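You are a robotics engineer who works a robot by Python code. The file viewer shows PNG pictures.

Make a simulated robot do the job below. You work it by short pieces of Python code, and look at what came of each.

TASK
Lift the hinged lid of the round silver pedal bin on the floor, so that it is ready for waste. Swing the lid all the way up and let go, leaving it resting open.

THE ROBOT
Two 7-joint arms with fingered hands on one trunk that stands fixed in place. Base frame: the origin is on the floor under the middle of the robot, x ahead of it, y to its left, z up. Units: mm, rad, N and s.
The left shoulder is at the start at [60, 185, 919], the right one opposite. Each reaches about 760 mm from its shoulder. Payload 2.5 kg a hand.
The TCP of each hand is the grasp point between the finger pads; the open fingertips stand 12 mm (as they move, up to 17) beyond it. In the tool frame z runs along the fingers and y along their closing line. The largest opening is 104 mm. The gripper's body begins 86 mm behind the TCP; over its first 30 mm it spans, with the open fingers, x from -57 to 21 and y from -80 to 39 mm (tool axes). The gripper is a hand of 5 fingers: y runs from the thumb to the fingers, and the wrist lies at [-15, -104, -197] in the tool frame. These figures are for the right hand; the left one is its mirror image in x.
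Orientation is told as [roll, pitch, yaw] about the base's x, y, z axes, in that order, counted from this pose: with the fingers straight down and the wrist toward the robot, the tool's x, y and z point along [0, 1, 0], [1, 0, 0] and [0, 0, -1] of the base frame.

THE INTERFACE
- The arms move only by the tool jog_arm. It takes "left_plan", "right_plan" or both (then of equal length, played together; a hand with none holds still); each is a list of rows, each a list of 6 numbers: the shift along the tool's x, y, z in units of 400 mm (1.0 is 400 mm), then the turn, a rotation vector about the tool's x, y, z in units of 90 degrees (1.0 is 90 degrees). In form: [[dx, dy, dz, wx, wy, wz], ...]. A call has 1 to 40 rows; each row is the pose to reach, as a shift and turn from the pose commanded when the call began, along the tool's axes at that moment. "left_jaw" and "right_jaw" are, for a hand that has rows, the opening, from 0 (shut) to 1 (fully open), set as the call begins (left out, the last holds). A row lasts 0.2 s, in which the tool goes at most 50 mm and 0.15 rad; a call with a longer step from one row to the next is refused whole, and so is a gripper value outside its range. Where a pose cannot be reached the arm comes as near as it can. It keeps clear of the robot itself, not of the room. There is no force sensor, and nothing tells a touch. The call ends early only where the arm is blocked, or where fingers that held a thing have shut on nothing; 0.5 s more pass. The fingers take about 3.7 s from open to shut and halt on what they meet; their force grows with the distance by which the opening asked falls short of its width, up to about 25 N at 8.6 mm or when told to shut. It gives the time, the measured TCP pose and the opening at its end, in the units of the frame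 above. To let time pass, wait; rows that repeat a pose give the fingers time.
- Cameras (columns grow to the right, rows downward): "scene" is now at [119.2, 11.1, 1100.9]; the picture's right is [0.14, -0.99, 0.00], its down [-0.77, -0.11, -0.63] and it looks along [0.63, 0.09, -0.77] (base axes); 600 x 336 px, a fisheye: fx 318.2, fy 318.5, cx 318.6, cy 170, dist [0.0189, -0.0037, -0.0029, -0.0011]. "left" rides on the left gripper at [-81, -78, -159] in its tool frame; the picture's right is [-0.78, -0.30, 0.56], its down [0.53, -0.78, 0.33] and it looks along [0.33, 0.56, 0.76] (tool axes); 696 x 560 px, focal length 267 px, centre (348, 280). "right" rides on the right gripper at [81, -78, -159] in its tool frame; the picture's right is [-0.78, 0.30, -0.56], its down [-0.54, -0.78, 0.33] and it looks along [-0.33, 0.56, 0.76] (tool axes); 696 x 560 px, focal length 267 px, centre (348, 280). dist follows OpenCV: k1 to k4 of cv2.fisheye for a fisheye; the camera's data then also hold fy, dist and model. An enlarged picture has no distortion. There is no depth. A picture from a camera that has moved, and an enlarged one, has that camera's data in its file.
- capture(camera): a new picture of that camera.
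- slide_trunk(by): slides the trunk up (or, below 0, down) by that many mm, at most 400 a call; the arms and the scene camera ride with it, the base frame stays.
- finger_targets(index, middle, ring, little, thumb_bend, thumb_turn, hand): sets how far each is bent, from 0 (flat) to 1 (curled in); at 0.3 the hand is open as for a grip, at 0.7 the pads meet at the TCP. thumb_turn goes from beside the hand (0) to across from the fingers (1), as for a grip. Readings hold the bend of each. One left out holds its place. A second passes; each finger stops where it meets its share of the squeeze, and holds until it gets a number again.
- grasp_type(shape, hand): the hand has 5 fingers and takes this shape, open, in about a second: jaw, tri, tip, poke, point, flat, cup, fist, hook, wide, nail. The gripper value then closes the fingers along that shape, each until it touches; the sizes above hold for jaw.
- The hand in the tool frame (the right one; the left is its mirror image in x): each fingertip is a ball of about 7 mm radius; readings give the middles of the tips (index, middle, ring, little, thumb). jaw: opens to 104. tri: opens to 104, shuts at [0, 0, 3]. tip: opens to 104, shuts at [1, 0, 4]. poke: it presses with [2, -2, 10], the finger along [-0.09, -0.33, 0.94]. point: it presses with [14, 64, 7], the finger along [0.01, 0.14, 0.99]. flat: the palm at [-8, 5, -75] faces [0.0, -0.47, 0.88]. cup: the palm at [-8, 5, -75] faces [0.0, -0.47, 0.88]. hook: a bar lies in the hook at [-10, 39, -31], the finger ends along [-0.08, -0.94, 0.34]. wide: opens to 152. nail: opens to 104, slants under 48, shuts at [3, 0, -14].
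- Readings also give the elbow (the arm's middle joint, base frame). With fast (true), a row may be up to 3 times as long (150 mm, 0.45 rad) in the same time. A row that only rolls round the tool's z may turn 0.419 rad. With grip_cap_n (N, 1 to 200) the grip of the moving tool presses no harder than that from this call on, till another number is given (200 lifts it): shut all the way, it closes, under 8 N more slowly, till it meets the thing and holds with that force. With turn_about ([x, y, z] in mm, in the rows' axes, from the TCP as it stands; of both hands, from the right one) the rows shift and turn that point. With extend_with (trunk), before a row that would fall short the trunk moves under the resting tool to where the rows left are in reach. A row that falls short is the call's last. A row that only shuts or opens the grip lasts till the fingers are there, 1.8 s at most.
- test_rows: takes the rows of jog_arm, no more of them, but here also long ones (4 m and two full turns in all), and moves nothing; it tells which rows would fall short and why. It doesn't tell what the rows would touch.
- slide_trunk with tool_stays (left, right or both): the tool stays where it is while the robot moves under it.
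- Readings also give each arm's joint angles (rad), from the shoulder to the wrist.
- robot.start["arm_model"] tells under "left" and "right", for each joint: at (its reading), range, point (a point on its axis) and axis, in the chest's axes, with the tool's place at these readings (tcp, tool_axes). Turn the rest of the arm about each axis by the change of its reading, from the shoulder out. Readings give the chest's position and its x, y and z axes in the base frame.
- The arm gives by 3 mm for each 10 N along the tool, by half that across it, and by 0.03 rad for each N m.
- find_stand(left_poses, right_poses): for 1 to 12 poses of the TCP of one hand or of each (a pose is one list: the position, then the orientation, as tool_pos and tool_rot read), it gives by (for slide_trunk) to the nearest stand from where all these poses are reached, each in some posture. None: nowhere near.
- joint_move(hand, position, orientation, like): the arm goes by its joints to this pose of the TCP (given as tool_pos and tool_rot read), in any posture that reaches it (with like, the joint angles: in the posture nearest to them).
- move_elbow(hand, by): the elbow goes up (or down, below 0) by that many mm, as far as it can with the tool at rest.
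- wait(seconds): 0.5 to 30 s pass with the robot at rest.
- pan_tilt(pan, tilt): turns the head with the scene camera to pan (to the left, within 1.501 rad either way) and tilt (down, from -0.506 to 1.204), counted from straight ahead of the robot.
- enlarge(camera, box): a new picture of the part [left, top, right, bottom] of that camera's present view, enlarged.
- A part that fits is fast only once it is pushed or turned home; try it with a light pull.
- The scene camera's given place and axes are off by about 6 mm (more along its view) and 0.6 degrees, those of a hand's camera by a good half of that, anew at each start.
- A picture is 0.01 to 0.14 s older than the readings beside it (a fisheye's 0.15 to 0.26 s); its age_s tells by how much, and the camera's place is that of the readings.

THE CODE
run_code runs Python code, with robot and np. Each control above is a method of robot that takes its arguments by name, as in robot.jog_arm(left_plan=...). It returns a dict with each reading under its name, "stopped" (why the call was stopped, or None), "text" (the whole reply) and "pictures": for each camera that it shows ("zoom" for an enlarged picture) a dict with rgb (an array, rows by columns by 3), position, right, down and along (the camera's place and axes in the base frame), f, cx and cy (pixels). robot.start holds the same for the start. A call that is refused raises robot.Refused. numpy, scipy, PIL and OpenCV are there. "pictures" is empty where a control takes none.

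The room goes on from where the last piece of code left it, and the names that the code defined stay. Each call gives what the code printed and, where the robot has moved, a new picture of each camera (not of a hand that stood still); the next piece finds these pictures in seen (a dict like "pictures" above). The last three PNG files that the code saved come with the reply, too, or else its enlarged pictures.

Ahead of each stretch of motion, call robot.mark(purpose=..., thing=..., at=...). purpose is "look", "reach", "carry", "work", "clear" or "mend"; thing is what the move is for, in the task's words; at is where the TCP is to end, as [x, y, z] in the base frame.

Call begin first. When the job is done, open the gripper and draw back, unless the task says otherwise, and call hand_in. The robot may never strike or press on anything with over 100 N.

Request:
begin()

```text
The code runs in /workdir/runs/start0.
t: 0.0
left_tool_pos: [477.8, 232.3, 830.3]
left_tool_rot: [-0.001, -0.001, -0.001]
left_grip_width: 103.6
left_shape: jaw
left_bend: [0.3, 0.3, 0.3, 0.3, 0.3, 0.97]
left_fingertips: [[-5.9, 58.5, 3.2], [10.7, 59.3, 4.2], [28.2, 59.8, 0.4], [42.7, 57.2, -19.4], [-0.2, -59.0, 2.4]]
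left_joint angles: [0.997, 0.646, -0.272, 1.916, 0.78, -2.009, 0.464]
left_elbow: [253.9, 344.6, 815.9]
right_tool_pos: [527.6, -108.5, 813.9]
right_tool_rot: [-0.001, 0.001, 0.0]
right_grip_width: 103.6
right_shape: jaw
right_bend: [0.3, 0.3, 0.3, 0.3, 0.3, 0.97]
right_fingertips: [[6.0, 58.4, 3.2], [-10.5, 58.7, 4.4], [-28.4, 58.3, -0.3], [-42.2, 56.9, -19.1], [0.0, -59.5, 2.2]]
right_joint angles: [1.473, 0.597, -1.101, 1.696, -2.161, 1.635, -2.208]
right_elbow: [294.8, -321.6, 904.3]
trunk travel left (down, up): [-314.0, 626.0]
chest position: [-0.5, 0.5, 920.0]
chest axes: [[1.0, 0.0, 0.0], [0.0, 1.0, 0.0], [0.0, 0.0, 1.0]]
head pan, tilt: [0.14, 0.887]
at 0 s; pictures: scene, right, left
```

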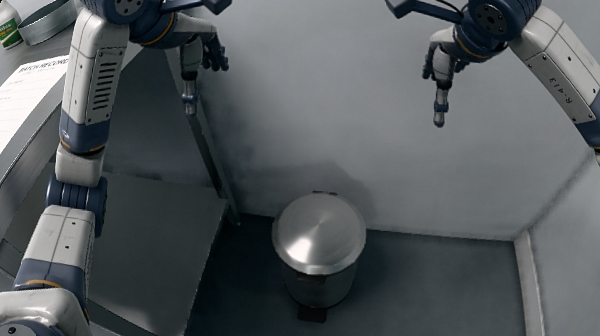

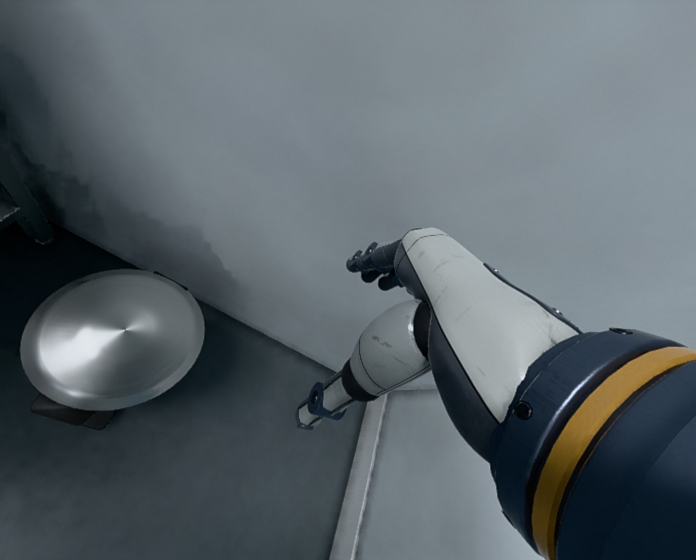

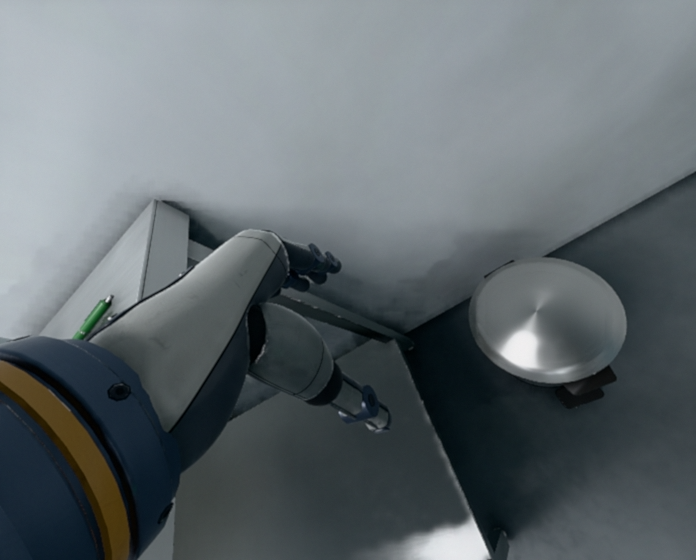

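```python
import json
from PIL import Image
S=robot.start
for k,v in S['pictures'].items():
    print(k,{a:(b if a!='rgb' else b.shape) for a,b in v.items()})
print(S['arm_model'])
print([k for k in S])
z1=robot.enlarge(camera='scene',box=[250,175,390,330])['pictures']
z2=robot.enlarge(camera='right',box=[0,250,230,450])['pictures']
z3=robot.enlarge(camera='left',box=[450,235,650,425])['pictures']
for z in (z1,z2,z3):
    for k,v in z.items(): print(k,{a:(b if a!='rgb' else b.shape) for a,b in v.items()})
```

```text
scene {'position': array([ 119.2,   11.1, 1100.9]), 'right': array([ 0.139 , -0.9903,  0.    ]), 'down': array([-0.7671, -0.1077, -0.6324]), 'along': array([ 0.6263,  0.0879, -0.7746]), 'f': 318.2, 'cx': 318.6, 'cy': 170.0, 'fy': 318.5, 'dist': array([ 0.0189, -0.0037, -0.0029, -0.0011]), 'model': 'fisheye', 'age_s': 0.183, 'rgb': (336, 600, 3)}
right {'position': array([450.5, -25.3, 973.2]), 'right': array([ 0.2955, -0.7767,  0.5563]), 'down': array([-0.7777, -0.5337, -0.3322]), 'along': array([ 0.5549, -0.3345, -0.7617]), 'f': 266.7, 'cx': 348.0, 'cy': 280.0, 'age_s': 0.039, 'rgb': (560, 696, 3)}
left {'position': array([398.7, 152.7, 989.5]), 'right': array([-0.2968, -0.7767, -0.5556]), 'down': array([-0.7771,  0.5346, -0.3321]), 'along': array([ 0.555 ,  0.3333, -0.7622]), 'f': 266.7, 'cx': 348.0, 'cy': 280.0, 'age_s': 0.029, 'rgb': (560, 696, 3)}
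{'left': {'at': [0.99693, 0.64612, -0.27157, 1.91672, 0.77981, -2.00818, 0.46461], 'range': [[-1.15192, 2.96706], [-0.40143, 2.56563], [-2.56563, 2.56563], [0.03491, 2.51327], [-2.86234, 2.86234], [-2.00713, 2.00713], [-3.00197, 3.00197]], 'point': [[60.0, 126.2, 0.0], [60.0, 185.0, 0.0], [114.3, 233.8, -35.1], [254.2, 343.3, -102.6], [303.9, 319.4, -37.2], [373.3, 247.7, 108.8], [406.4, 247.7, 64.8]], 'axis': [[0.0, -1.0, 0.0], [0.543, 0.0, 0.8398], [-0.6705, -0.602, 0.4335], [0.3414, -0.7692, -0.5401], [-0.3923, 0.4056, -0.8256], [-0.3579, -0.8941, -0.2692], [-0.6014, 0.0001, 0.7989]], 'slides': [False, False, False, False, False, False, False], 'tcp': [477.6, 232.6, -88.5], 'tool_axes': [[-0.0001, 1.0, -0.0002], [1.0, 0.0001, -0.0005], [-0.0005, -0.0002, -1.0]]}, 'right': {'at': [1.47358, 0.59708, -1.1013, 1.69698, -2.16142, 1.6352, -2.20749], 'range': [[-1.15192, 2.96706], [-0.40143, 2.56563], [-2.56563, 2.56563], [0.03491, 2.51327], [-2.86234, 2.86234], [-2.00713, 2.00713], [-3.00197, 3.00197]], 'point': [[60.0, -126.2, 0.0], [60.0, -185.0, 0.0], [126.7, -230.5, -6.5], [293.1, -322.0, -13.7], [347.0, -264.6, 19.8], [423.9, -122.7, 92.0], [457.0, -122.7, 48.1]], 'axis': [[0.0, -1.0, 0.0], [-0.0971, 0.0, -0.9953], [0.8231, -0.5622, -0.0803], [-0.1665, -0.3742, 0.9123], [0.4349, 0.8025, 0.4085], [-0.6422, 0.5945, -0.4839], [0.6019, 0.0002, -0.7986]], 'slides': [False, False, False, False, False, False, False], 'tcp': [528.3, -107.7, -105.3], 'tool_axes': [[-0.0002, 1.0, 0.0001], [1.0, 0.0002, 0.0001], [0.0001, 0.0001, -1.0]]}}
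['stopped', 'text', 't', 'left_tool_pos', 'left_tool_rot', 'left_grip_width', 'left_shape', 'left_bend', 'left_fingertips', 'left_joint angles', 'left_elbow', 'right_tool_pos', 'right_tool_rot', 'right_grip_width', 'right_shape', 'right_bend', 'right_fingertips', 'right_joint angles', 'right_elbow', 'trunk travel left (down, up)', 'chest position', 'chest axes', 'head pan, tilt', 'pictures', 'arm_model']
zoom {'position': array([ 119.2,   11.1, 1100.9]), 'right': array([ 0.139 , -0.9903,  0.    ]), 'down': array([-0.7671, -0.1077, -0.6324]), 'along': array([ 0.6263,  0.0879, -0.7746]), 'f': 1109.9, 'cx': 294.4, 'cy': -17.6, 'age_s': 0.183, 'rgb': (600, 600, 3)}
zoom {'position': array([450.5, -25.3, 973.2]), 'right': array([ 0.2955, -0.7767,  0.5563]), 'down': array([-0.7777, -0.5337, -0.3322]), 'along': array([ 0.5549, -0.3345, -0.7617]), 'f': 746.7, 'cx': 974.4, 'cy': 84.0, 'age_s': 0.039, 'rgb': (560, 696, 3)}
zoom {'position': array([398.7, 152.7, 989.5]), 'right': array([-0.2968, -0.7767, -0.5556]), 'down': array([-0.7771,  0.5346, -0.3321]), 'along': array([ 0.555 ,  0.3333, -0.7622]), 'f': 786.0, 'cx': -247.4, 'cy': 132.6, 'age_s': 0.029, 'rgb': (560, 696, 3)}
at 0 s; pictures: 002_zoom.png, 003_zoom.png, 004_zoom.png
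```

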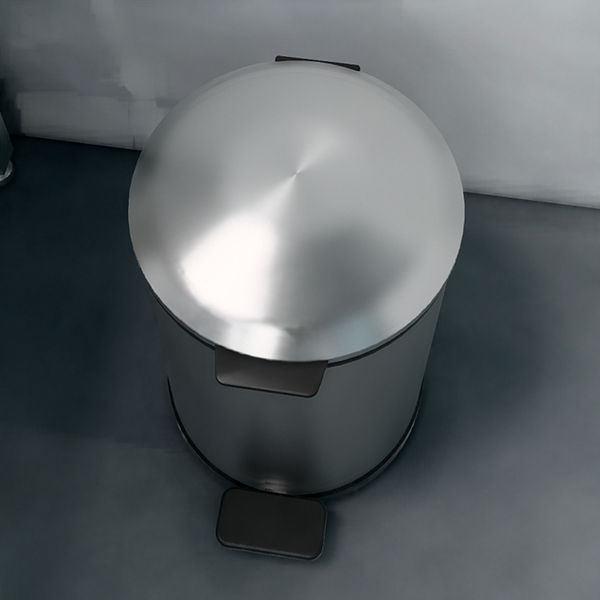

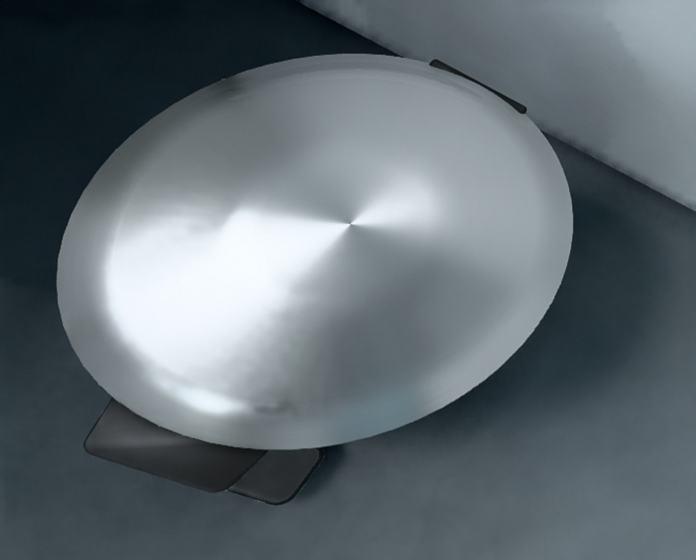

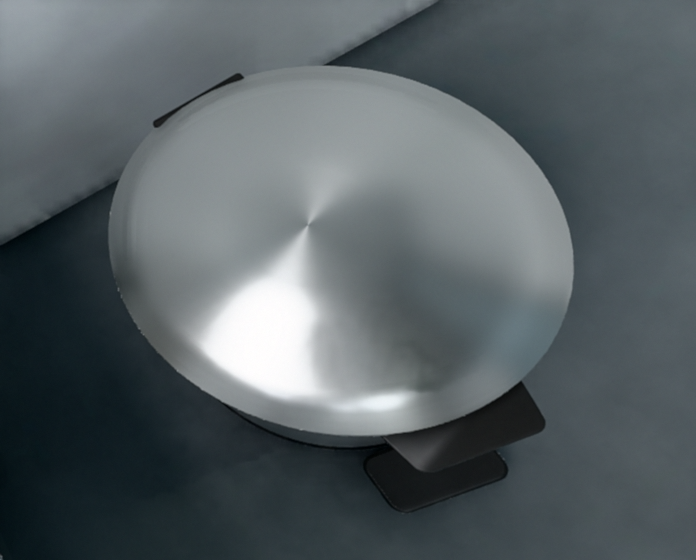

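```python
Z=[z1['zoom'],z2['zoom'],z3['zoom']]
def ray(c,u,v):
    d=c['right']*(u-c['cx'])/c['f']+c['down']*(v-c['cy'])/c.get('fy',c['f'])+c['along']
    return c['position'],d/np.linalg.norm(d)
def tri(obs):
    A=np.zeros((3,3));b=np.zeros(3);R=[]
    for c,(u,v) in obs:
        p,d=ray(c,u,v);M=np.eye(3)-np.outer(d,d);A+=M;b+=M@p;R.append((p,M))
    x=np.linalg.solve(A,b)
    return x.round(1),[round(float(np.linalg.norm(M@(x-p))),1) for p,M in R]
def onz(c,u,v,z):
    p,d=ray(c,u,v);return (p+d*(z-p[2])/d[2]).round(1)
def proj(c,X):
    d=np.array(X)-c['position'];zz=d@c['along']
    return np.array([c['cx']+c['f']*(d@c['right'])/zz,c['cy']+c['f']*(d@c['down'])/zz])
P={'apex':[(297,173),(350,224),(309,224)],
'hingeL':[(277,58),(433,62),(155,125)],
'hingeR':[(360,67),(526,111),(241,75)],
'tabFL':[(217,383),(83,449),(421,474)],
'tabFR':[(316,397),(222,494),(548,428)],
'tabBL':[(215,346),(111,400),(385,437)],
'tabBR':[(328,362),(268,451),(522,382)],
}
for k,v in P.items():
    print(k,tri(list(zip(Z,v))),tri(list(zip(Z,v))[1:]))
print('pedal',tri([(Z[0],(321,560)),(Z[1],(285,506)),(Z[2],(511,474))]))
print('wall',onz(Z[0],20,135,0),onz(Z[0],598,208,0),onz(Z[1],300,2,0),onz(Z[1],694,210,0),onz(Z[2],0,245,0),onz(Z[2],436,2,0))
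robot.enlarge(camera='scene',box=[285,255,340,300])
robot.enlarge(camera='scene',box=[295,175,355,215])
```

```text
apex (array([527.8,  71.4, 373. ]), [5.0, 3.8, 2.8]) (array([526.4,  73.8, 382.2]), [1.7, 1.7])
hingeL (array([652.8, 106.4, 337.9]), [5.6, 3.6, 3.6]) (array([651.5, 109. , 341.5]), [2.1, 2.1])
hingeR (array([654. ,  36.5, 336.4]), [5.7, 4.0, 3.5]) (array([651.9,  39.5, 342.1]), [2.3, 2.3])
tabFL (array([380.2, 105.9, 331.8]), [4.2, 3.2, 2.3]) (array([380.9, 107.5, 339.6]), [1.4, 1.4])
tabFR (array([379.8,  37.3, 332.9]), [4.6, 3.7, 2.3]) (array([380.7,  40. , 343.4]), [1.4, 1.4])
tabBL (array([404.2, 110.8, 337. ]), [3.6, 3.2, 2.1]) (array([404.8, 111.8, 347.7]), [1.3, 1.3])
tabBR (array([405. ,  32. , 333.4]), [4.6, 3.9, 2.3]) (array([405.6,  34.8, 345.2]), [1.4, 1.4])
pedal (array([348.7,  24.8,   2.7]), [5.6, 4.5, 3.5])
wall [740.8 417.3   0. ] [ 738.9 -238.6    0. ] [746.5 312.1   0. ] [ 746.9 -151.3    0. ] [750.9 318.8   0. ] [ 752.9 -205.5    0. ]
at 0 s; pictures: 005_zoom.png, 006_zoom.png
```

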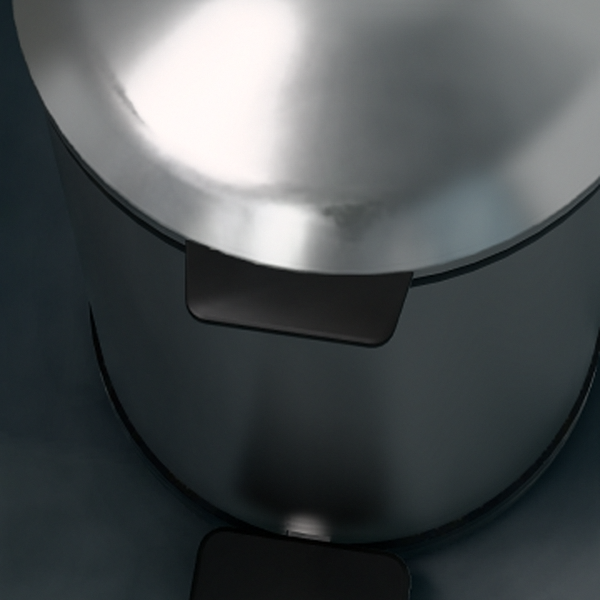

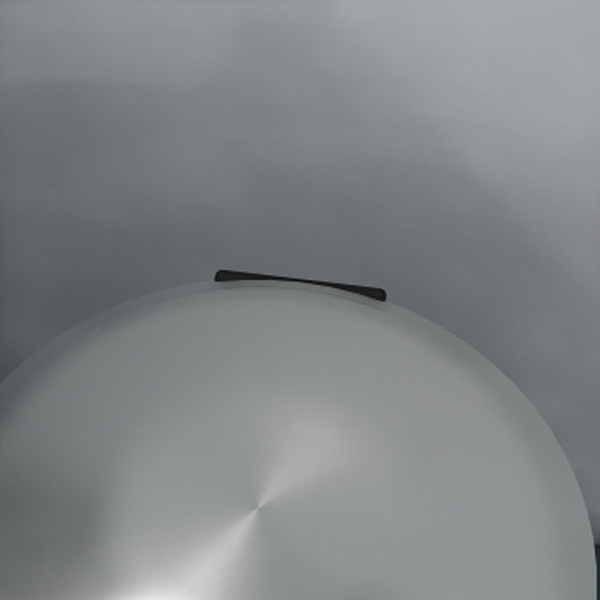

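```python
import cv2
from scipy.spatial.transform import Rotation as Rot, Slerp
def fray(c,u,v):
    K=np.array([[c['f'],0,c['cx']],[0,c['fy'],c['cy']],[0,0,1]])
    xy=cv2.fisheye.undistortPoints(np.array([[[u,v]]],float),K,np.array(c['dist']))[0,0]
    d=c['right']*xy[0]+c['down']*xy[1]+c['along'];return c['position'],d/np.linalg.norm(d)
def onplane(pd,ax,val):
    p,d=pd;return (p+d*(val-p[ax])/d[ax]).round(1)
L0=S['pictures']['left'];C0=S['pictures']['scene'];R0=S['pictures']['right']
print('table corner',[onplane(ray(L0,155,200),0,x) for x in (700,725,745)])
print('apron',[onplane(ray(L0,190,215),0,x) for x in (700,725,745)])
print('leg foot',onplane(ray(L0,410,347),2,0),onplane(fray(C0,237,224),2,0))
for z in (700,750,800,850,900):
    print(z,onplane(ray(L0,155,200),2,z),onplane(ray(L0,143,295),2,z),onplane(fray(C0,0,185),2,z),onplane(fray(C0,62,85),2,z))
print('right wall',onplane(fray(C0,515,240),2,0),onplane(fray(C0,527,335),2,0))
B=np.array([[0,1,0],[1,0,0],[0,0,-1.]]).T
def Rm(rpy): return Rot.from_euler('xyz',rpy).as_matrix()@B
def rows_from(p0,R_0,poses):
    out=[]
    for p,R in poses:
        d=R_0.T@(np.array(p)-p0)/400
        w=Rot.from_matrix(R_0.T@R).as_rotvec()/(np.pi/2)
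        out.append([float(a) for a in np.r_[d,w]])
    return out
tipT=np.array([10,106,-19.])
H=np.array([648,72,338.])
def tip_at(th,r=258,off=-12):
    t=np.radians(th)
    er=np.array([-np.cos(t),0,np.sin(t)]);en=np.array([np.sin(t),0,np.cos(t)])
    return H+r*er+off*en
p0=np.array(S['left_tool_pos']);R_0=Rm(S['left_tool_rot'])
for pitch in (0,-0.2,-0.35):
    R=Rm([0,pitch,0])
    poses=[(np.array([340,72,345])-R@tipT,R),(np.array([388,72,318])-R@tipT,R)]+[(tip_at(t)-R@tipT,R) for t in range(0,106,15)]
    print(pitch,R@np.array([0,.88,.47]),[p.round() for p,_ in poses])
    print(robot.test_rows(left_plan=rows_from(p0,R_0,poses))['text'])
```

```text
table corner [array([700. , 373.5, 911.2]), array([725. , 391.8, 904.7]), array([745. , 406.5, 899.5])]
apron [array([700. , 369.8, 874.2]), array([725. , 387.8, 864.6]), array([745. , 402.3, 857. ])]
leg foot [693.9 444.1   0. ] [685.7 422.6   0. ]
700 [1513.2  969.5  700. ] [1003.7  938.5  700. ] [294.8 789.2 700. ] [662.  864.6 700. ]
750 [1320.7  828.4  750. ] [899.2 802.8 750. ] [272.9 692.1 750. ] [594.3 758.1 750. ]
800 [1128.2  687.3  800. ] [794.7 667.1 800. ] [251.  595.1 800. ] [526.6 651.7 800. ]
850 [935.7 546.3 850. ] [690.2 531.4 850. ] [229.1 498.1 850. ] [458.9 545.2 850. ]
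900 [743.2 405.2 900. ] [585.7 395.6 900. ] [207.2 401.  900. ] [391.2 438.8 900. ]
right wall [ 742.7 -753.     0. ] [ 328.  -748.4    0. ]
0 [ 0.88  0.   -0.47] [array([234.,  62., 326.]), array([282.,  62., 299.]), array([284.,  62., 307.]), array([290.,  62., 374.]), array([313.,  62., 438.]), array([351.,  62., 493.]), array([403.,  62., 536.]), array([464.,  62., 565.]), array([530.,  62., 577.]), array([597.,  62., 571.])]
every row is in reach
left fingertips at the last pose, as now bent (base frame): [[655.0, 57.0, 568.0], [656.0, 74.0, 567.0], [657.0, 91.0, 571.0], [654.0, 106.0, 591.0], [538.0, 63.0, 570.0]]
-0.2 [ 0.95583317  0.         -0.28580228] [array([240.,  62., 305.]), array([288.,  62., 278.]), array([290.,  62., 286.]), array([296.,  62., 354.]), array([318.,  62., 417.]), array([357.,  62., 472.]), array([408.,  62., 516.]), array([470.,  62., 544.]), array([536.,  62., 556.]), array([603.,  62., 551.])]
every row is in reach
left fingertips at the last pose, as now bent (base frame): [[660.0, 57.0, 559.0], [661.0, 74.0, 559.0], [661.0, 91.0, 563.0], [655.0, 106.0, 581.0], [545.0, 63.0, 537.0]]
-0.35 [ 0.98780996  0.         -0.1397551 ] [array([247.,  62., 291.]), array([295.,  62., 264.]), array([297.,  62., 272.]), array([303.,  62., 339.]), array([326.,  62., 402.]), array([364.,  62., 458.]), array([416.,  62., 501.]), array([477.,  62., 530.]), array([543.,  62., 542.]), array([610.,  62., 536.])]
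every row is in reach
left fingertips at the last pose, as now bent (base frame): [[665.0, 57.0, 553.0], [667.0, 74.0, 553.0], [666.0, 91.0, 557.0], [657.0, 106.0, 574.0], [555.0, 63.0, 514.0]]
at 0 s; pictures: scene
```

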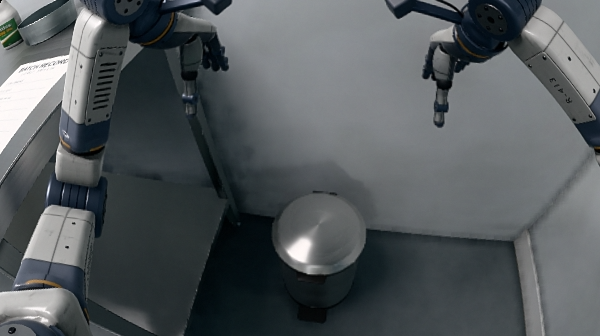

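```python
tipT=np.array([-10,106,-19.])
p0=np.array(S['right_tool_pos']);R_0=Rm(S['right_tool_rot'])
for pitch,yaw in ((0,0),(-0.15,0),(-0.15,0.15),(-0.2,0.25),(-0.3,0.25)):
    R=Rm([0,pitch,yaw])
    poses=[(np.array([335,60,345])-R@tipT,R),(np.array([388,72,315])-R@tipT,R)]+[(tip_at(t)-R@tipT,R) for t in range(0,106,15)]
    print(pitch,yaw,[round(np.linalg.norm(p+R@np.array([-15,-104,-197])-np.array([60,-185,919]))) for p,_ in poses])
    r=robot.test_rows(right_plan=rows_from(p0,R_0,poses));print(r['text'])
print(r.keys())
```

```text
0 0 [468, 509, 500, 448, 408, 389, 394, 422, 467, 523]
right hand would fall short: row 1, 2, 3 (row 1: the arm would meet the robot's body; short by 16.0 mm and 0.0 rad; another posture of the arm reaches the last pose; with extend_with the robot looks for a place from which the rows are in reach)
right fingertips at the last pose, as now bent (base frame): [[656.0, 89.0, 569.0], [657.0, 72.0, 568.0], [657.0, 55.0, 572.0], [655.0, 40.0, 591.0], [539.0, 83.0, 570.0]]
-0.15 0 [494, 532, 523, 468, 424, 399, 397, 419, 461, 514]
right hand would fall short: row 1, 2, 3, 4 (row 1: joint 3, 5 at its end (1 is at the shoulder); short by 93.0 mm and 0.035 rad; another posture of the arm reaches the last pose; with extend_with the robot looks for a place from which the rows are in reach)
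right fingertips at the last pose, as now bent (base frame): [[660.0, 89.0, 562.0], [661.0, 72.0, 561.0], [661.0, 55.0, 565.0], [656.0, 40.0, 584.0], [544.0, 83.0, 545.0]]
-0.15 0.15 [478, 517, 508, 451, 405, 379, 377, 401, 445, 501]
right hand would fall short: row 1, 2, 3, 4, 5 (row 1: joint 3, 5 at its end (1 is at the shoulder); short by 163.0 mm and 0.07 rad; another posture of the arm reaches the last pose; with extend_with the robot looks for a place from which the rows are in reach)
right fingertips at the last pose, as now bent (base frame): [[658.0, 82.0, 562.0], [662.0, 66.0, 561.0], [664.0, 49.0, 565.0], [661.0, 33.0, 584.0], [544.0, 59.0, 545.0]]
-0.2 0.25 [479, 518, 508, 450, 402, 373, 370, 393, 437, 494]
right hand would fall short: row 1, 2, 3, 4, 5, 6 (row 1: joint 3, 5 at its end (1 is at the shoulder); short by 235.0 mm and 0.14 rad; another posture of the arm reaches the last pose; with extend_with the robot looks for a place from which the rows are in reach)
right fingertips at the last pose, as now bent (base frame): [[659.0, 78.0, 560.0], [664.0, 62.0, 559.0], [668.0, 45.0, 563.0], [666.0, 29.0, 581.0], [549.0, 44.0, 537.0]]
-0.3 0.25 [500, 538, 528, 468, 418, 386, 378, 397, 439, 494]
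right hand would fall short: row 1, 2, 3, 4, 5, 6, 7 (row 1: joint 3, 5 at its end (1 is at the shoulder); short by 283.0 mm and 0.192 rad; another posture of the arm reaches the last pose; with extend_with the robot looks for a place from which the rows are in reach)
right fingertips at the last pose, as now bent (base frame): [[662.0, 79.0, 556.0], [667.0, 63.0, 555.0], [671.0, 46.0, 559.0], [667.0, 30.0, 576.0], [555.0, 45.0, 522.0]]
dict_keys(['stopped', 'text', 'right hand would fall short', 'right fingertips at the last pose, as now bent (base frame)', 'pictures'])
at 0 s; pictures: scene
```

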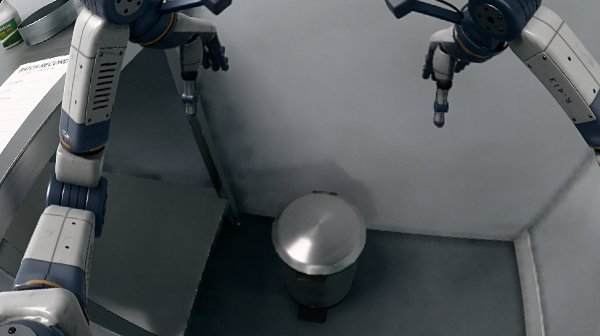

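```python
AM=S['arm_model']
def fk(side,q,chest=np.array([0,0,919.])):
    m=AM[side];Rr=np.eye(3);t=np.zeros(3);pts=[];axs=[]
    for i in range(7):
        p=np.array(m['point'][i]);a=np.array(m['axis'][i]);a=a/np.linalg.norm(a)
        pts.append(Rr@p+t+chest);axs.append(Rr@a)
        Ri=Rot.from_rotvec(a*(q[i]-m['at'][i])).as_matrix()
        t=Rr@(p-Ri@p)+t;Rr=Rr@Ri
    return Rr@np.array(m['tcp'])+t+chest,Rr@np.array(m['tool_axes']).T,np.array(pts),np.array(axs)
def ik(side,q,p,R,n=30):
    q=np.array(q,float);rg=np.array(AM[side]['range'])
    for _ in range(n):
        x,Rx,pts,axs=fk(side,q)
        e=np.r_[(p-x)/300,Rot.from_matrix(R@Rx.T).as_rotvec()]
        if np.linalg.norm(e)<1e-4:break
        J=np.vstack([np.cross(axs,x-pts).T/300,axs.T])
        q=np.clip(q+J.T@np.linalg.solve(J@J.T+1e-4*np.eye(6),e),rg[:,0],rg[:,1])
    return q,np.linalg.norm(e)
def dens(p0,R0,poses,step=40):
    out=[]
    for p,R in poses:
        n=max(1,int(np.ceil(np.linalg.norm(p-p0)/step)))
        sl=Slerp([0,1],Rot.from_matrix([R0,R]))
        for k in range(1,n+1): out.append((p0+(p-p0)*k/n,sl(k/n).as_matrix()))
        p0,R0=p,R
    return out
for side,pitch,yaw in (('left',-0.2,0),('right',0,0),('right',-0.1,-0.15)):
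    tT=np.array([10 if side=='left' else -10,106,-19.])
    p0=np.array(S[side+'_tool_pos']);R_0=Rm(S[side+'_tool_rot']);R=Rm([0,pitch,yaw])
    poses=[(np.array([345,72,345])-R@tT,R),(np.array([388,72,315])-R@tT,R)]+[(tip_at(t)-R@tT,R) for t in range(0,106,15)]
    q=S[side+'_joint angles'];print(side)
    for p,Rr in dens(p0,R_0,poses,70):
        q,e=ik(side,q,p,Rr);x,_,pts,_=fk(side,q)
        print(p.round(),q.round(2),round(e,3),'elbow',pts[3].round(),'wrist',pts[5].round())
```

```text
left
[452. 213. 772.] [ 0.73  0.67 -0.25  2.14  0.72 -1.92  0.56] 0.0 elbow [217. 350. 773.] wrist [343. 229. 967.]
[426. 194. 714.] [ 0.47  0.69 -0.27  2.29  0.59 -1.78  0.63] 0.0 elbow [173. 353. 739.] wrist [313. 210. 906.]
[400. 176. 655.] [ 0.22  0.7  -0.35  2.38  0.38 -1.62  0.7 ] 0.0 elbow [124. 353. 716.] wrist [283. 191. 845.]
[374. 157. 597.] [-0.    0.67 -0.45  2.37  0.12 -1.43  0.77] 0.0 elbow [ 77. 347. 703.] wrist [253. 172. 784.]
[348. 138. 539.] [-0.18  0.62 -0.56  2.28 -0.14 -1.23  0.85] 0.0 elbow [ 37. 334. 694.] wrist [223. 153. 723.]
[323. 119. 480.] [-0.3   0.54 -0.64  2.12 -0.39 -1.03  0.96] 0.0 elbow [  6. 314. 687.] wrist [193. 134. 662.]
[297. 100. 422.] [-0.38  0.43 -0.68  1.9  -0.66 -0.84  1.12] 0.0 elbow [-18. 286. 680.] wrist [163. 115. 601.]
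[271.  81. 364.] [-0.42  0.28 -0.67  1.61 -0.99 -0.67  1.37] 0.0 elbow [-32. 248. 672.] wrist [133.  96. 539.]
[245.  62. 305.] [-0.38  0.13 -0.66  1.23 -1.47 -0.58  1.82] 0.0 elbow [-25. 208. 663.] wrist [103.  77. 478.]
[288.  62. 275.] [-0.18  0.07 -0.69  0.94 -1.55 -0.54  1.99] 0.0 elbow [ 27. 191. 650.] wrist [146.  77. 448.]
[290.  62. 286.] [-0.22  0.08 -0.65  1.03 -1.48 -0.52  1.87] 0.0 elbow [ 17. 193. 652.] wrist [148.  77. 459.]
[296.  62. 354.] [-0.43  0.04 -0.45  1.48 -1.09 -0.48  1.22] 0.0 elbow [-36. 188. 666.] wrist [154.  77. 526.]
[318.  62. 417.] [-0.45  0.08 -0.47  1.77 -0.76 -0.66  0.86] 0.0 elbow [-41. 198. 668.] wrist [177.  77. 590.]
[357.  62. 472.] [-0.33  0.11 -0.5   1.94 -0.56 -0.88  0.68] 0.0 elbow [-12. 204. 659.] wrist [215.  77. 645.]
[408.  62. 516.] [-0.14  0.08 -0.48  1.96 -0.41 -1.05  0.55] 0.0 elbow [ 39. 198. 649.] wrist [267.  77. 688.]
[470.  62. 544.] [ 0.09  0.04 -0.44  1.84 -0.3  -1.14  0.48] 0.0 elbow [101. 187. 651.] wrist [328.  77. 717.]
[536.  62. 556.] [ 0.32 -0.   -0.39  1.59 -0.22 -1.11  0.44] 0.0 elbow [161. 177. 668.] wrist [394.  77. 729.]
[603.  62. 551.] [ 0.55 -0.05 -0.36  1.2  -0.18 -0.95  0.44] 0.0 elbow [217. 166. 700.] wrist [462.  77. 723.]
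right
[496. -87. 760.] [ 1.35  0.62 -1.16  1.89 -2.26  1.62 -2.04] 0.0 elbow [ 287. -327.  877.] wrist [ 391. -102.  957.]
[463. -66. 705.] [ 1.24  0.61 -1.25  2.01 -2.39  1.61 -1.89] 0.0 elbow [ 282. -324.  849.] wrist [359. -81. 903.]
[431. -45. 651.] [ 1.12  0.57 -1.37  2.08 -2.56  1.61 -1.75] 0.0 elbow [ 276. -314.  819.] wrist [327. -60. 849.]
[399. -24. 597.] [ 1.    0.5  -1.49  2.08 -2.74  1.6  -1.64] 0.0 elbow [ 268. -298.  788.] wrist [295. -39. 794.]
[367.  -3. 543.] [ 0.98  0.42 -1.7   2.01 -2.86  1.56 -1.45] 0.004 elbow [ 270. -276.  774.] wrist [263. -18. 740.]
[335.  18. 489.] [ 1.07  0.24 -2.03  1.88 -2.86  1.48 -1.13] 0.006 elbow [ 289. -232.  782.] wrist [231.   4. 686.]
[303.  40. 434.] [ 1.03  0.04 -2.24  1.69 -2.86  1.42 -0.91] 0.001 elbow [ 285. -179.  769.] wrist [199.  25. 632.]
[271.  61. 380.] [ 0.9  -0.14 -2.39  1.43 -2.86  1.35 -0.78] 0.0 elbow [ 259. -134.  742.] wrist [167.  46. 578.]
[239.  82. 326.] [ 0.69 -0.29 -2.52  1.08 -2.86  1.23 -0.73] 0.0 elbow [210. -96. 712.] wrist [135.  67. 523.]
[282.  82. 296.] [ 0.61 -0.33 -2.53  0.74 -2.85  0.99 -0.81] 0.0 elbow [191. -87. 703.] wrist [178.  67. 493.]
[284.  82. 307.] [ 0.67 -0.31 -2.51  0.85 -2.84  1.03 -0.81] 0.0 elbow [204. -92. 710.] wrist [180.  67. 504.]
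[290.  82. 374.] [ 0.92 -0.24 -2.43  1.29 -2.76  1.25 -0.79] 0.0 elbow [ 257. -109.  750.] wrist [185.  67. 571.]
[313.  82. 438.] [ 1.13 -0.18 -2.33  1.54 -2.67  1.34 -0.82] 0.0 elbow [ 292. -122.  794.] wrist [208.  67. 635.]
[351.  82. 493.] [ 1.31 -0.12 -2.23  1.65 -2.55  1.33 -0.92] 0.0 elbow [ 314. -137.  838.] wrist [247.  67. 690.]
[403.  82. 536.] [ 1.44 -0.06 -2.15  1.63 -2.43  1.25 -1.07] 0.0 elbow [ 325. -152.  873.] wrist [298.  67. 734.]
[464.  82. 565.] [ 1.51 -0.04 -2.09  1.46 -2.3   1.13 -1.27] 0.0 elbow [ 328. -157.  893.] wrist [359.  67. 762.]
[530.  82. 577.] [ 1.5  -0.09 -2.06  1.15 -2.17  0.99 -1.54] 0.0 elbow [ 326. -144.  890.] wrist [426.  67. 774.]
[597.  82. 571.] [ 1.36 -0.28 -2.01  0.51 -1.96  0.82 -2.01] 0.0 elbow [307. -93. 856.] wrist [493.  67. 769.]
right
[496. -86. 759.] [ 1.35  0.61 -1.17  1.89 -2.28  1.63 -2.01] 0.0 elbow [ 288. -325.  877.] wrist [389. -98. 955.]
[465. -63. 703.] [ 1.24  0.59 -1.27  2.02 -2.44  1.63 -1.84] 0.0 elbow [ 284. -319.  847.] wrist [356. -74. 898.]
[433. -40. 648.] [ 1.12  0.53 -1.4   2.07 -2.62  1.65 -1.68] 0.0 elbow [ 280. -305.  816.] wrist [322. -49. 842.]
[402. -17. 592.] [ 1.    0.45 -1.53  2.05 -2.82  1.65 -1.55] 0.0 elbow [ 272. -284.  783.] wrist [288. -24. 785.]
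[370.   6. 537.] [ 1.06  0.32 -1.84  1.95 -2.86  1.61 -1.25] 0.003 elbow [ 286. -252.  785.] wrist [254.   1. 728.]
[339.  29. 482.] [ 1.06  0.12 -2.09  1.79 -2.86  1.57 -0.98] 0.001 elbow [ 291. -201.  779.] wrist [220.  26. 672.]
[307.  52. 426.] [ 0.96 -0.07 -2.26  1.56 -2.86  1.52 -0.81] 0.0 elbow [ 273. -151.  755.] wrist [187.  51. 615.]
[276.  74. 371.] [ 0.78 -0.24 -2.39  1.24 -2.86  1.43 -0.72] 0.0 elbow [ 233. -108.  725.] wrist [153.  76. 558.]
[244.  97. 316.] [ 0.49 -0.4  -2.53  0.73 -2.86  1.25 -0.7 ] 0.038 elbow [161. -69. 696.] wrist [122.  95. 498.]
[287.  97. 286.] [2.97 2.57 1.93 0.03 1.7  2.01 0.2 ] 2.748 elbow [  26. -316.  685.] wrist [ -15. -467.  476.]
[289.  97. 297.] [-1.15 -0.4  -1.54  0.03 -1.77 -2.01  3.  ] 3.279 elbow [-160.  -61.  821.] wrist [-383.   31.  722.]
[295.  97. 364.] [-1.15 -0.4  -1.84  0.03 -2.11 -2.01  3.  ] 3.277 elbow [-162.  -62.  826.] wrist [-384.   30.  724.]
[318.  97. 427.] [-1.15 -0.4  -2.57  0.03 -2.86 -2.01  3.  ] 3.568 elbow [-170.  -69.  835.] wrist [-387.   27.  728.]
[356.  97. 482.] [-1.15 -0.4  -2.57  0.03 -2.86 -2.01  3.  ] 3.57 elbow [-170.  -69.  835.] wrist [-387.   27.  728.]
[408.  97. 526.] [-1.15 -0.4  -2.57  0.03 -2.86 -2.01  3.  ] 3.63 elbow [-170.  -69.  835.] wrist [-387.   27.  728.]
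[469.  97. 555.] [-1.15 -0.4  -2.57  0.03 -2.86 -2.01  3.  ] 3.74 elbow [-170.  -69.  835.] wrist [-387.   27.  728.]
[535.  97. 567.] [-1.15 -0.4  -2.57  0.03 -2.86 -2.01  3.  ] 3.89 elbow [-170.  -69.  835.] wrist [-387.   27.  728.]
[602.  97. 561.] [-1.15 -0.4  -2.57  0.03 -2.86 -2.01  3.  ] 4.065 elbow [-170.  -69.  835.] wrist [-387.   27.  728.]
at 0 s; pictures: none, as the robot has not moved
```

```python
print('near leg',onplane(ray(L0,503,533),2,0),onplane(ray(L0,500,558),2,0))
for z in (100,150,200): print('shelf',z,onplane(ray(L0,397,342),2,z),onplane(ray(L0,490,555),2,z),onplane(fray(C0,228,200),2,z),onplane(fray(C0,183,335),2,z))
robot.mark(purpose='reach',thing='lid of the pedal bin',at=[288,62,278])
r=robot.grasp_type(shape='flat',hand='left');print(r['text'])
```

```text
near leg [148.  427.6   0. ] [104.2 463.7   0. ]
shelf 100 [700.9 450.2 100. ] [141.9 451.9 100. ] [731.3 451.4 100. ] [198.3 457.7 100. ]
shelf 150 [683.9 433.5 150. ] [156.3 435.  150. ] [700.7 429.4 150. ] [194.3 435.4 150. ]
shelf 200 [666.9 416.7 200. ] [170.8 418.2 200. ] [670.1 407.4 200. ] [190.4 413.1 200. ]
t: 0.9
left_tool_pos: [477.8, 232.3, 830.3]
left_tool_rot: [-0.001, -0.001, -0.001]
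left_grip_width: 0.2
left_shape: flat
left_bend: [0.01, 0.03, 0.02, 0.05, 0.34, 0.08]
left_fingertips: [[-11.4, 94.2, -20.7], [11.0, 102.5, -15.8], [32.1, 95.3, -21.1], [53.5, 72.3, -31.9], [-48.8, 50.9, -44.6]]
left_joint angles: [0.997, 0.646, -0.272, 1.916, 0.78, -2.009, 0.464]
left_elbow: [253.9, 344.6, 815.9]
right_tool_pos: [527.7, -108.5, 813.9]
right_tool_rot: [-0.001, 0.001, 0.0]
right_grip_width: 103.6
right_shape: jaw
right_bend: [0.3, 0.3, 0.3, 0.3, 0.3, 0.97]
right_fingertips: [[6.0, 58.4, 3.2], [-10.5, 58.7, 4.4], [-28.4, 58.3, -0.3], [-42.2, 56.9, -19.1], [0.0, -59.5, 2.2]]
right_joint angles: [1.473, 0.597, -1.101, 1.696, -2.161, 1.635, -2.208]
right_elbow: [294.8, -321.6, 904.3]
trunk travel left (down, up): [-314.0, 626.0]
chest position: [-0.5, 0.5, 920.0]
chest axes: [[1.0, 0.0, 0.0], [0.0, 1.0, 0.0], [0.0, 0.0, 1.0]]
head pan, tilt: [0.14, 0.887]
at 1 s; pictures: scene, left
```

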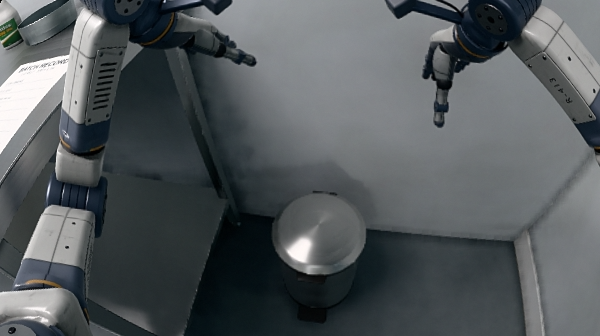

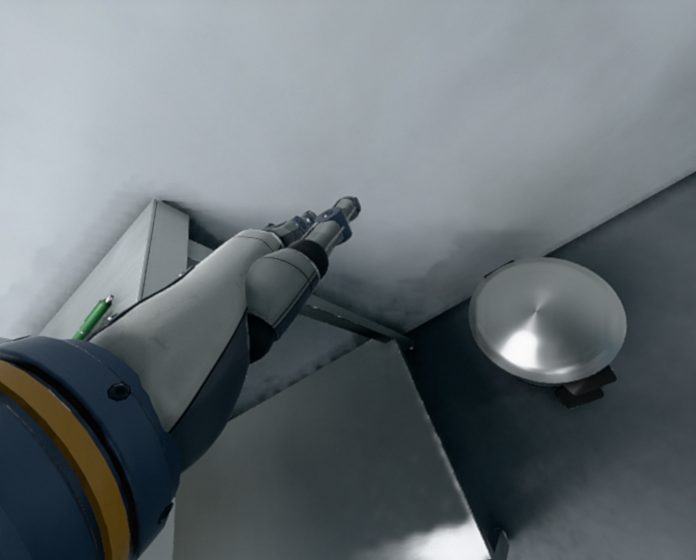

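```python
tipT=np.array([11,102.5,-15.8])
cur_p=np.array(r['left_tool_pos']);cur_R=Rm(r['left_tool_rot'])
Rw=Rm([0,-0.28,0])
def bez(P,s):
    P=[np.array(p,float) for p in P]
    while len(P)>1: P=[a*(1-s)+b*s for a,b in zip(P[:-1],P[1:])]
    return P[0]
def path(P,Ra,Rb,n):
    ss=np.linspace(0,1,400);pts=np.array([bez(P,s) for s in ss]);L=np.r_[0,np.cumsum(np.linalg.norm(np.diff(pts,axis=0),axis=1))];L/=L[-1]
    v=np.minimum(1,np.minimum(np.arange(1,n+1),np.arange(n,0,-1))/4);u=np.cumsum(v)/v.sum()
    sl=Slerp([0,1],Rot.from_matrix([Ra,Rb]));out=[]
    for a in np.clip(u,0,1):
        R=sl(a).as_matrix();out.append((bez(P,np.interp(a,L,ss))-R@tipT,R))
    return out
poses=path([cur_p+cur_R@tipT,[490,130,680],[345,72,480],[348,72,325]],cur_R,Rw,20)
q=r['left_joint angles']
for p,Rr in poses:
    q,e=ik('left',q,p,Rr);print((p+Rr@tipT).round(),fk('left',q)[2][3].round())
rows=rows_from(cur_p,cur_R,poses)
t=robot.test_rows(left_plan=rows);print(t['text'])
if 'every row is in reach' in t['text']:
    robot.mark(purpose='reach',thing='lid of the pedal bin',at=[float(a) for a in poses[-1][0].round()])
    r=robot.jog_arm(left_plan=rows);print(r['text']);cur_p,cur_R=poses[-1];print(cur_p)
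```

```text
[577. 239. 839.] [251. 343. 810.]
[569. 230. 826.] [244. 343. 798.]
[558. 217. 805.] [231. 343. 781.]
[542. 201. 778.] [213. 342. 760.]
[525. 186. 750.] [192. 342. 742.]
[509. 171. 722.] [168. 342. 727.]
[492. 158. 693.] [143. 342. 714.]
[475. 145. 664.] [117. 341. 705.]
[458. 134. 635.] [ 91. 339. 698.]
[442. 123. 605.] [ 67. 336. 694.]
[426. 113. 575.] [ 46. 331. 691.]
[410. 104. 544.] [ 29. 324. 689.]
[396.  96. 512.] [ 15. 315. 686.]
[382.  89. 480.] [  5. 304. 682.]
[370.  83. 447.] [ -2. 290. 677.]
[360.  78. 413.] [ -3. 273. 671.]
[352.  74. 378.] [  2. 254. 664.]
[349.  73. 352.] [ 12. 237. 658.]
[348.  72. 334.] [ 23. 223. 654.]
[348.  72. 325.] [ 30. 215. 652.]
every row is in reach
left fingertips at the last pose, as now bent (base frame): [[338.0, 51.0, 328.0], [348.0, 73.0, 326.0], [339.0, 95.0, 329.0], [313.0, 115.0, 333.0], [290.0, 12.0, 339.0]]
t: 2.5
left_tool_pos: [439.2, 190.2, 762.3]
left_tool_rot: [0.002, -0.039, 0.0]
left_grip_width: 0.2
left_shape: flat
left_bend: [0.01, 0.0, 0.0, 0.01, 0.7, 0.0]
left_fingertips: [[-11.2, 93.7, -21.8], [9.9, 106.6, -18.7], [33.3, 97.1, -22.7], [55.7, 74.5, -34.0], [-39.8, 56.2, -46.8]]
left_joint angles: [0.819, 0.845, -0.501, 2.227, 0.819, -1.787, 0.81]
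left_elbow: [206.9, 376.8, 802.4]
right_tool_pos: [527.6, -108.5, 813.7]
right_tool_rot: [-0.001, 0.001, 0.0]
right_grip_width: 103.6
right_shape: jaw
right_bend: [0.3, 0.3, 0.3, 0.3, 0.3, 0.97]
right_fingertips: [[6.0, 58.4, 3.2], [-10.5, 58.7, 4.4], [-28.4, 58.3, -0.3], [-42.2, 56.9, -19.1], [0.0, -59.5, 2.2]]
right_joint angles: [1.475, 0.597, -1.101, 1.696, -2.161, 1.637, -2.208]
right_elbow: [293.1, -322.5, 905.4]
left joints allow a turn about the tool's z of: [3.665, -2.094]
trunk travel left (down, up): [-314.0, 626.0]
chest position: [0.3, -1.6, 918.4]
chest axes: [[1.0, 0.0, -0.0001], [0.0, 1.0, 0.0002], [0.0001, -0.0002, 1.0]]
head pan, tilt: [0.14, 0.887]
stopped in row 6 (left hand): the arm was blocked; the commanded pose is now the measured one
[253.85823682  61.         281.4888701 ]
at 2 s; pictures: scene, left
```

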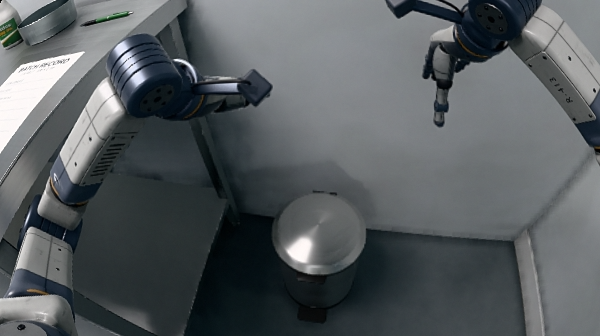

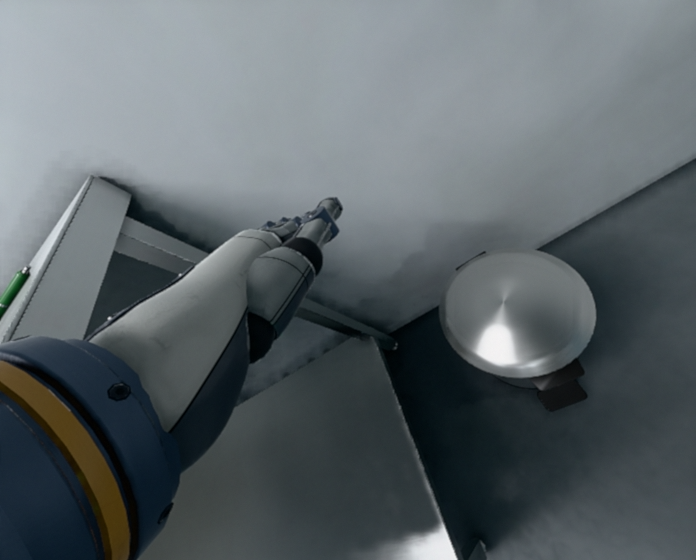

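```python
cur_p=np.array(r['left_tool_pos']);cur_R=Rm(r['left_tool_rot']);q0=np.array(r['left_joint angles'])
L1=seen['left'];C1=seen['scene']
tipT=np.array([9.9,106.6,-18.7])
a=np.hstack([C0['rgb'][:170,:150],C1['rgb'][:170,:150]]);Image.fromarray(a).resize((1200,680),Image.LANCZOS).save('cmp.png')
Image.fromarray(robot.enlarge(camera='scene',box=[0,130,160,330])['pictures']['zoom']['rgb']).save('elb.png')
print(fk('left',q0)[0],fk('left',q0)[2][[3,5]])
for tip in ([348,72,325],[345,72,400],[360,72,450]):
  for seed in ([-0.38,0.13,-0.66,1.23,-1.47,-0.58,1.82],[-0.45,-0.05,-0.3,1.3,-1.2,-0.4,1.3],[-0.2,0.3,-0.9,1.3,-1.2,-0.7,1.7]):
    q1,e=ik('left',seed,np.array(tip)-Rw@tipT,Rw)
    print('target',tip,q1.round(2),round(e,4))
    for s in (0.1,0.25,0.5,0.65,0.8,0.9,0.95,1):
        x,R,pts,_=fk('left',q0+(q1-q0)*s);print('   ',s,'tip',(x+R@tipT).round(),'elbow',pts[3].round())
```

```text
[438.69120662 189.69972055 762.33205316] [[208.12137903 380.58988898 804.52911713]
 [326.88709293 204.21035426 955.52286749]]
target [348, 72, 325] [-0.25  0.08 -0.76  0.91 -1.77 -0.67  2.25] 0.0
    0.1 tip [583. 237. 752.] elbow [204. 366. 778.]
    0.25 tip [607. 293. 687.] elbow [190. 341. 740.]
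    0.5 tip [580. 328. 578.] elbow [145. 296. 687.]
    0.65 tip [543. 294. 512.] elbow [107. 266. 665.]
    0.8 tip [486. 218. 436.] elbow [ 65. 236. 653.]
    0.9 tip [429. 149. 380.] elbow [ 36. 215. 651.]
    0.95 tip [391. 111. 352.] elbow [ 21. 205. 652.]
    1 tip [348.  72. 325.] elbow [  7. 194. 654.]
target [348, 72, 325] [-0.34 -0.06 -0.4   0.91 -2.24 -0.51  2.38] 0.0
    0.1 tip [590. 246. 769.] elbow [205. 363. 775.]
    0.25 tip [617. 318. 725.] elbow [189. 334. 734.]
    0.5 tip [584. 366. 636.] elbow [137. 281. 678.]
    0.65 tip [550. 326. 569.] elbow [ 95. 246. 658.]
    0.8 tip [498. 238. 475.] elbow [ 48. 210. 650.]
    0.9 tip [438. 160. 400.] elbow [ 17. 186. 652.]
    0.95 tip [397. 117. 361.] elbow [  2. 174. 655.]
    1 tip [348.  72. 325.] elbow [-13. 162. 659.]
target [348, 72, 325] [-0.19  0.14 -0.95  0.91 -1.58 -0.76  2.23] 0.0
    0.1 tip [579. 234. 745.] elbow [205. 366. 780.]
    0.25 tip [600. 283. 672.] elbow [192. 343. 743.]
    0.5 tip [573. 311. 554.] elbow [150. 301. 692.]
    0.65 tip [536. 279. 489.] elbow [116. 274. 669.]
    0.8 tip [479. 208. 420.] elbow [ 77. 246. 656.]
    0.9 tip [423. 144. 372.] elbow [ 49. 226. 652.]
    0.95 tip [388. 109. 348.] elbow [ 36. 217. 651.]
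    1 tip [348.  72. 325.] elbow [ 22. 207. 652.]
target [345, 72, 400] [-0.49  0.18 -0.65  1.46 -1.46 -0.62  1.72] 0.0
    0.1 tip [573. 217. 752.] elbow [200. 368. 776.]
    0.25 tip [592. 244. 693.] elbow [177. 347. 736.]
    0.5 tip [567. 260. 590.] elbow [116. 308. 684.]
    0.65 tip [525. 236. 531.] elbow [ 69. 283. 667.]
    0.8 tip [465. 182. 473.] elbow [ 17. 257. 662.]
    0.9 tip [411. 132. 435.] elbow [-18. 239. 665.]
    0.95 tip [380. 103. 417.] elbow [-35. 230. 670.]
    1 tip [345.  72. 400.] elbow [-52. 221. 675.]
target [345, 72, 400] [-0.61 -0.03 -0.37  1.46 -1.74 -0.37  1.74] 0.0
    0.1 tip [580. 215. 764.] elbow [201. 364. 772.]
    0.25 tip [605. 246. 719.] elbow [176. 336. 727.]
    0.5 tip [580. 271. 628.] elbow [105. 285. 671.]
    0.65 tip [536. 248. 568.] elbow [ 50. 251. 657.]
    0.8 tip [474. 191. 500.] elbow [ -7. 217. 659.]
    0.9 tip [418. 136. 450.] elbow [-44. 194. 669.]
    0.95 tip [384. 105. 425.] elbow [-61. 182. 677.]
    1 tip [345.  72. 400.] elbow [-78. 171. 687.]
target [345, 72, 400] [-0.35  0.32 -0.91  1.46 -1.28 -0.82  1.79] 0.0
    0.1 tip [568. 219. 745.] elbow [200. 370. 780.]
    0.25 tip [582. 245. 678.] elbow [181. 353. 745.]
    0.5 tip [555. 256. 570.] elbow [129. 323. 696.]
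    0.65 tip [515. 231. 512.] elbow [ 89. 303. 677.]
    0.8 tip [458. 178. 459.] elbow [ 45. 283. 667.]
    0.9 tip [407. 129. 427.] elbow [ 14. 269. 666.]
    0.95 tip [378. 102. 413.] elbow [ -2. 262. 667.]
    1 tip [345.  72. 400.] elbow [-17. 255. 669.]
target [360, 72, 450] [-0.6   0.14 -0.54  1.73 -1.23 -0.57  1.34] 0.0
    0.1 tip [568. 202. 753.] elbow [199. 367. 774.]
    0.25 tip [584. 209. 699.] elbow [173. 345. 732.]
    0.5 tip [560. 210. 605.] elbow [104. 304. 680.]
    0.65 tip [520. 191. 552.] elbow [ 51. 278. 665.]
    0.8 tip [462. 153. 504.] elbow [ -5. 251. 664.]
    0.9 tip [415. 117. 476.] elbow [-42. 232. 673.]
    0.95 tip [389.  95. 462.] elbow [-60. 223. 679.]
    1 tip [360.  72. 450.] elbow [-77. 213. 687.]
target [360, 72, 450] [-0.68 -0.02 -0.37  1.73 -1.27 -0.39  1.21] 0.0001
    0.1 tip [571. 195. 759.] elbow [199. 364. 771.]
    0.25 tip [591. 197. 711.] elbow [172. 336. 725.]
    0.5 tip [570. 200. 620.] elbow [ 96. 285. 670.]
    0.65 tip [527. 185. 566.] elbow [ 38. 252. 658.]
    0.8 tip [467. 151. 514.] elbow [-22. 218. 663.]
    0.9 tip [418. 116. 481.] elbow [-60. 195. 677.]
    0.95 tip [390.  95. 465.] elbow [-78. 183. 686.]
    1 tip [360.  72. 450.] elbow [-95. 172. 697.]
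target [360, 72, 450] [-0.4   0.37 -0.86  1.73 -1.12 -0.85  1.52] 0.0
    0.1 tip [563. 210. 746.] elbow [199. 371. 780.]
    0.25 tip [573. 224. 685.] elbow [177. 356. 745.]
    0.5 tip [547. 223. 587.] elbow [123. 329. 698.]
    0.65 tip [509. 200. 536.] elbow [ 81. 311. 680.]
    0.8 tip [456. 157. 492.] elbow [ 35. 293. 672.]
    0.9 tip [412. 118. 469.] elbow [  3. 281. 672.]
    0.95 tip [387.  96. 459.] elbow [-13. 275. 674.]
    1 tip [360.  72. 450.] elbow [-28. 268. 677.]
at 2 s; pictures: cmp.png, elb.png
```

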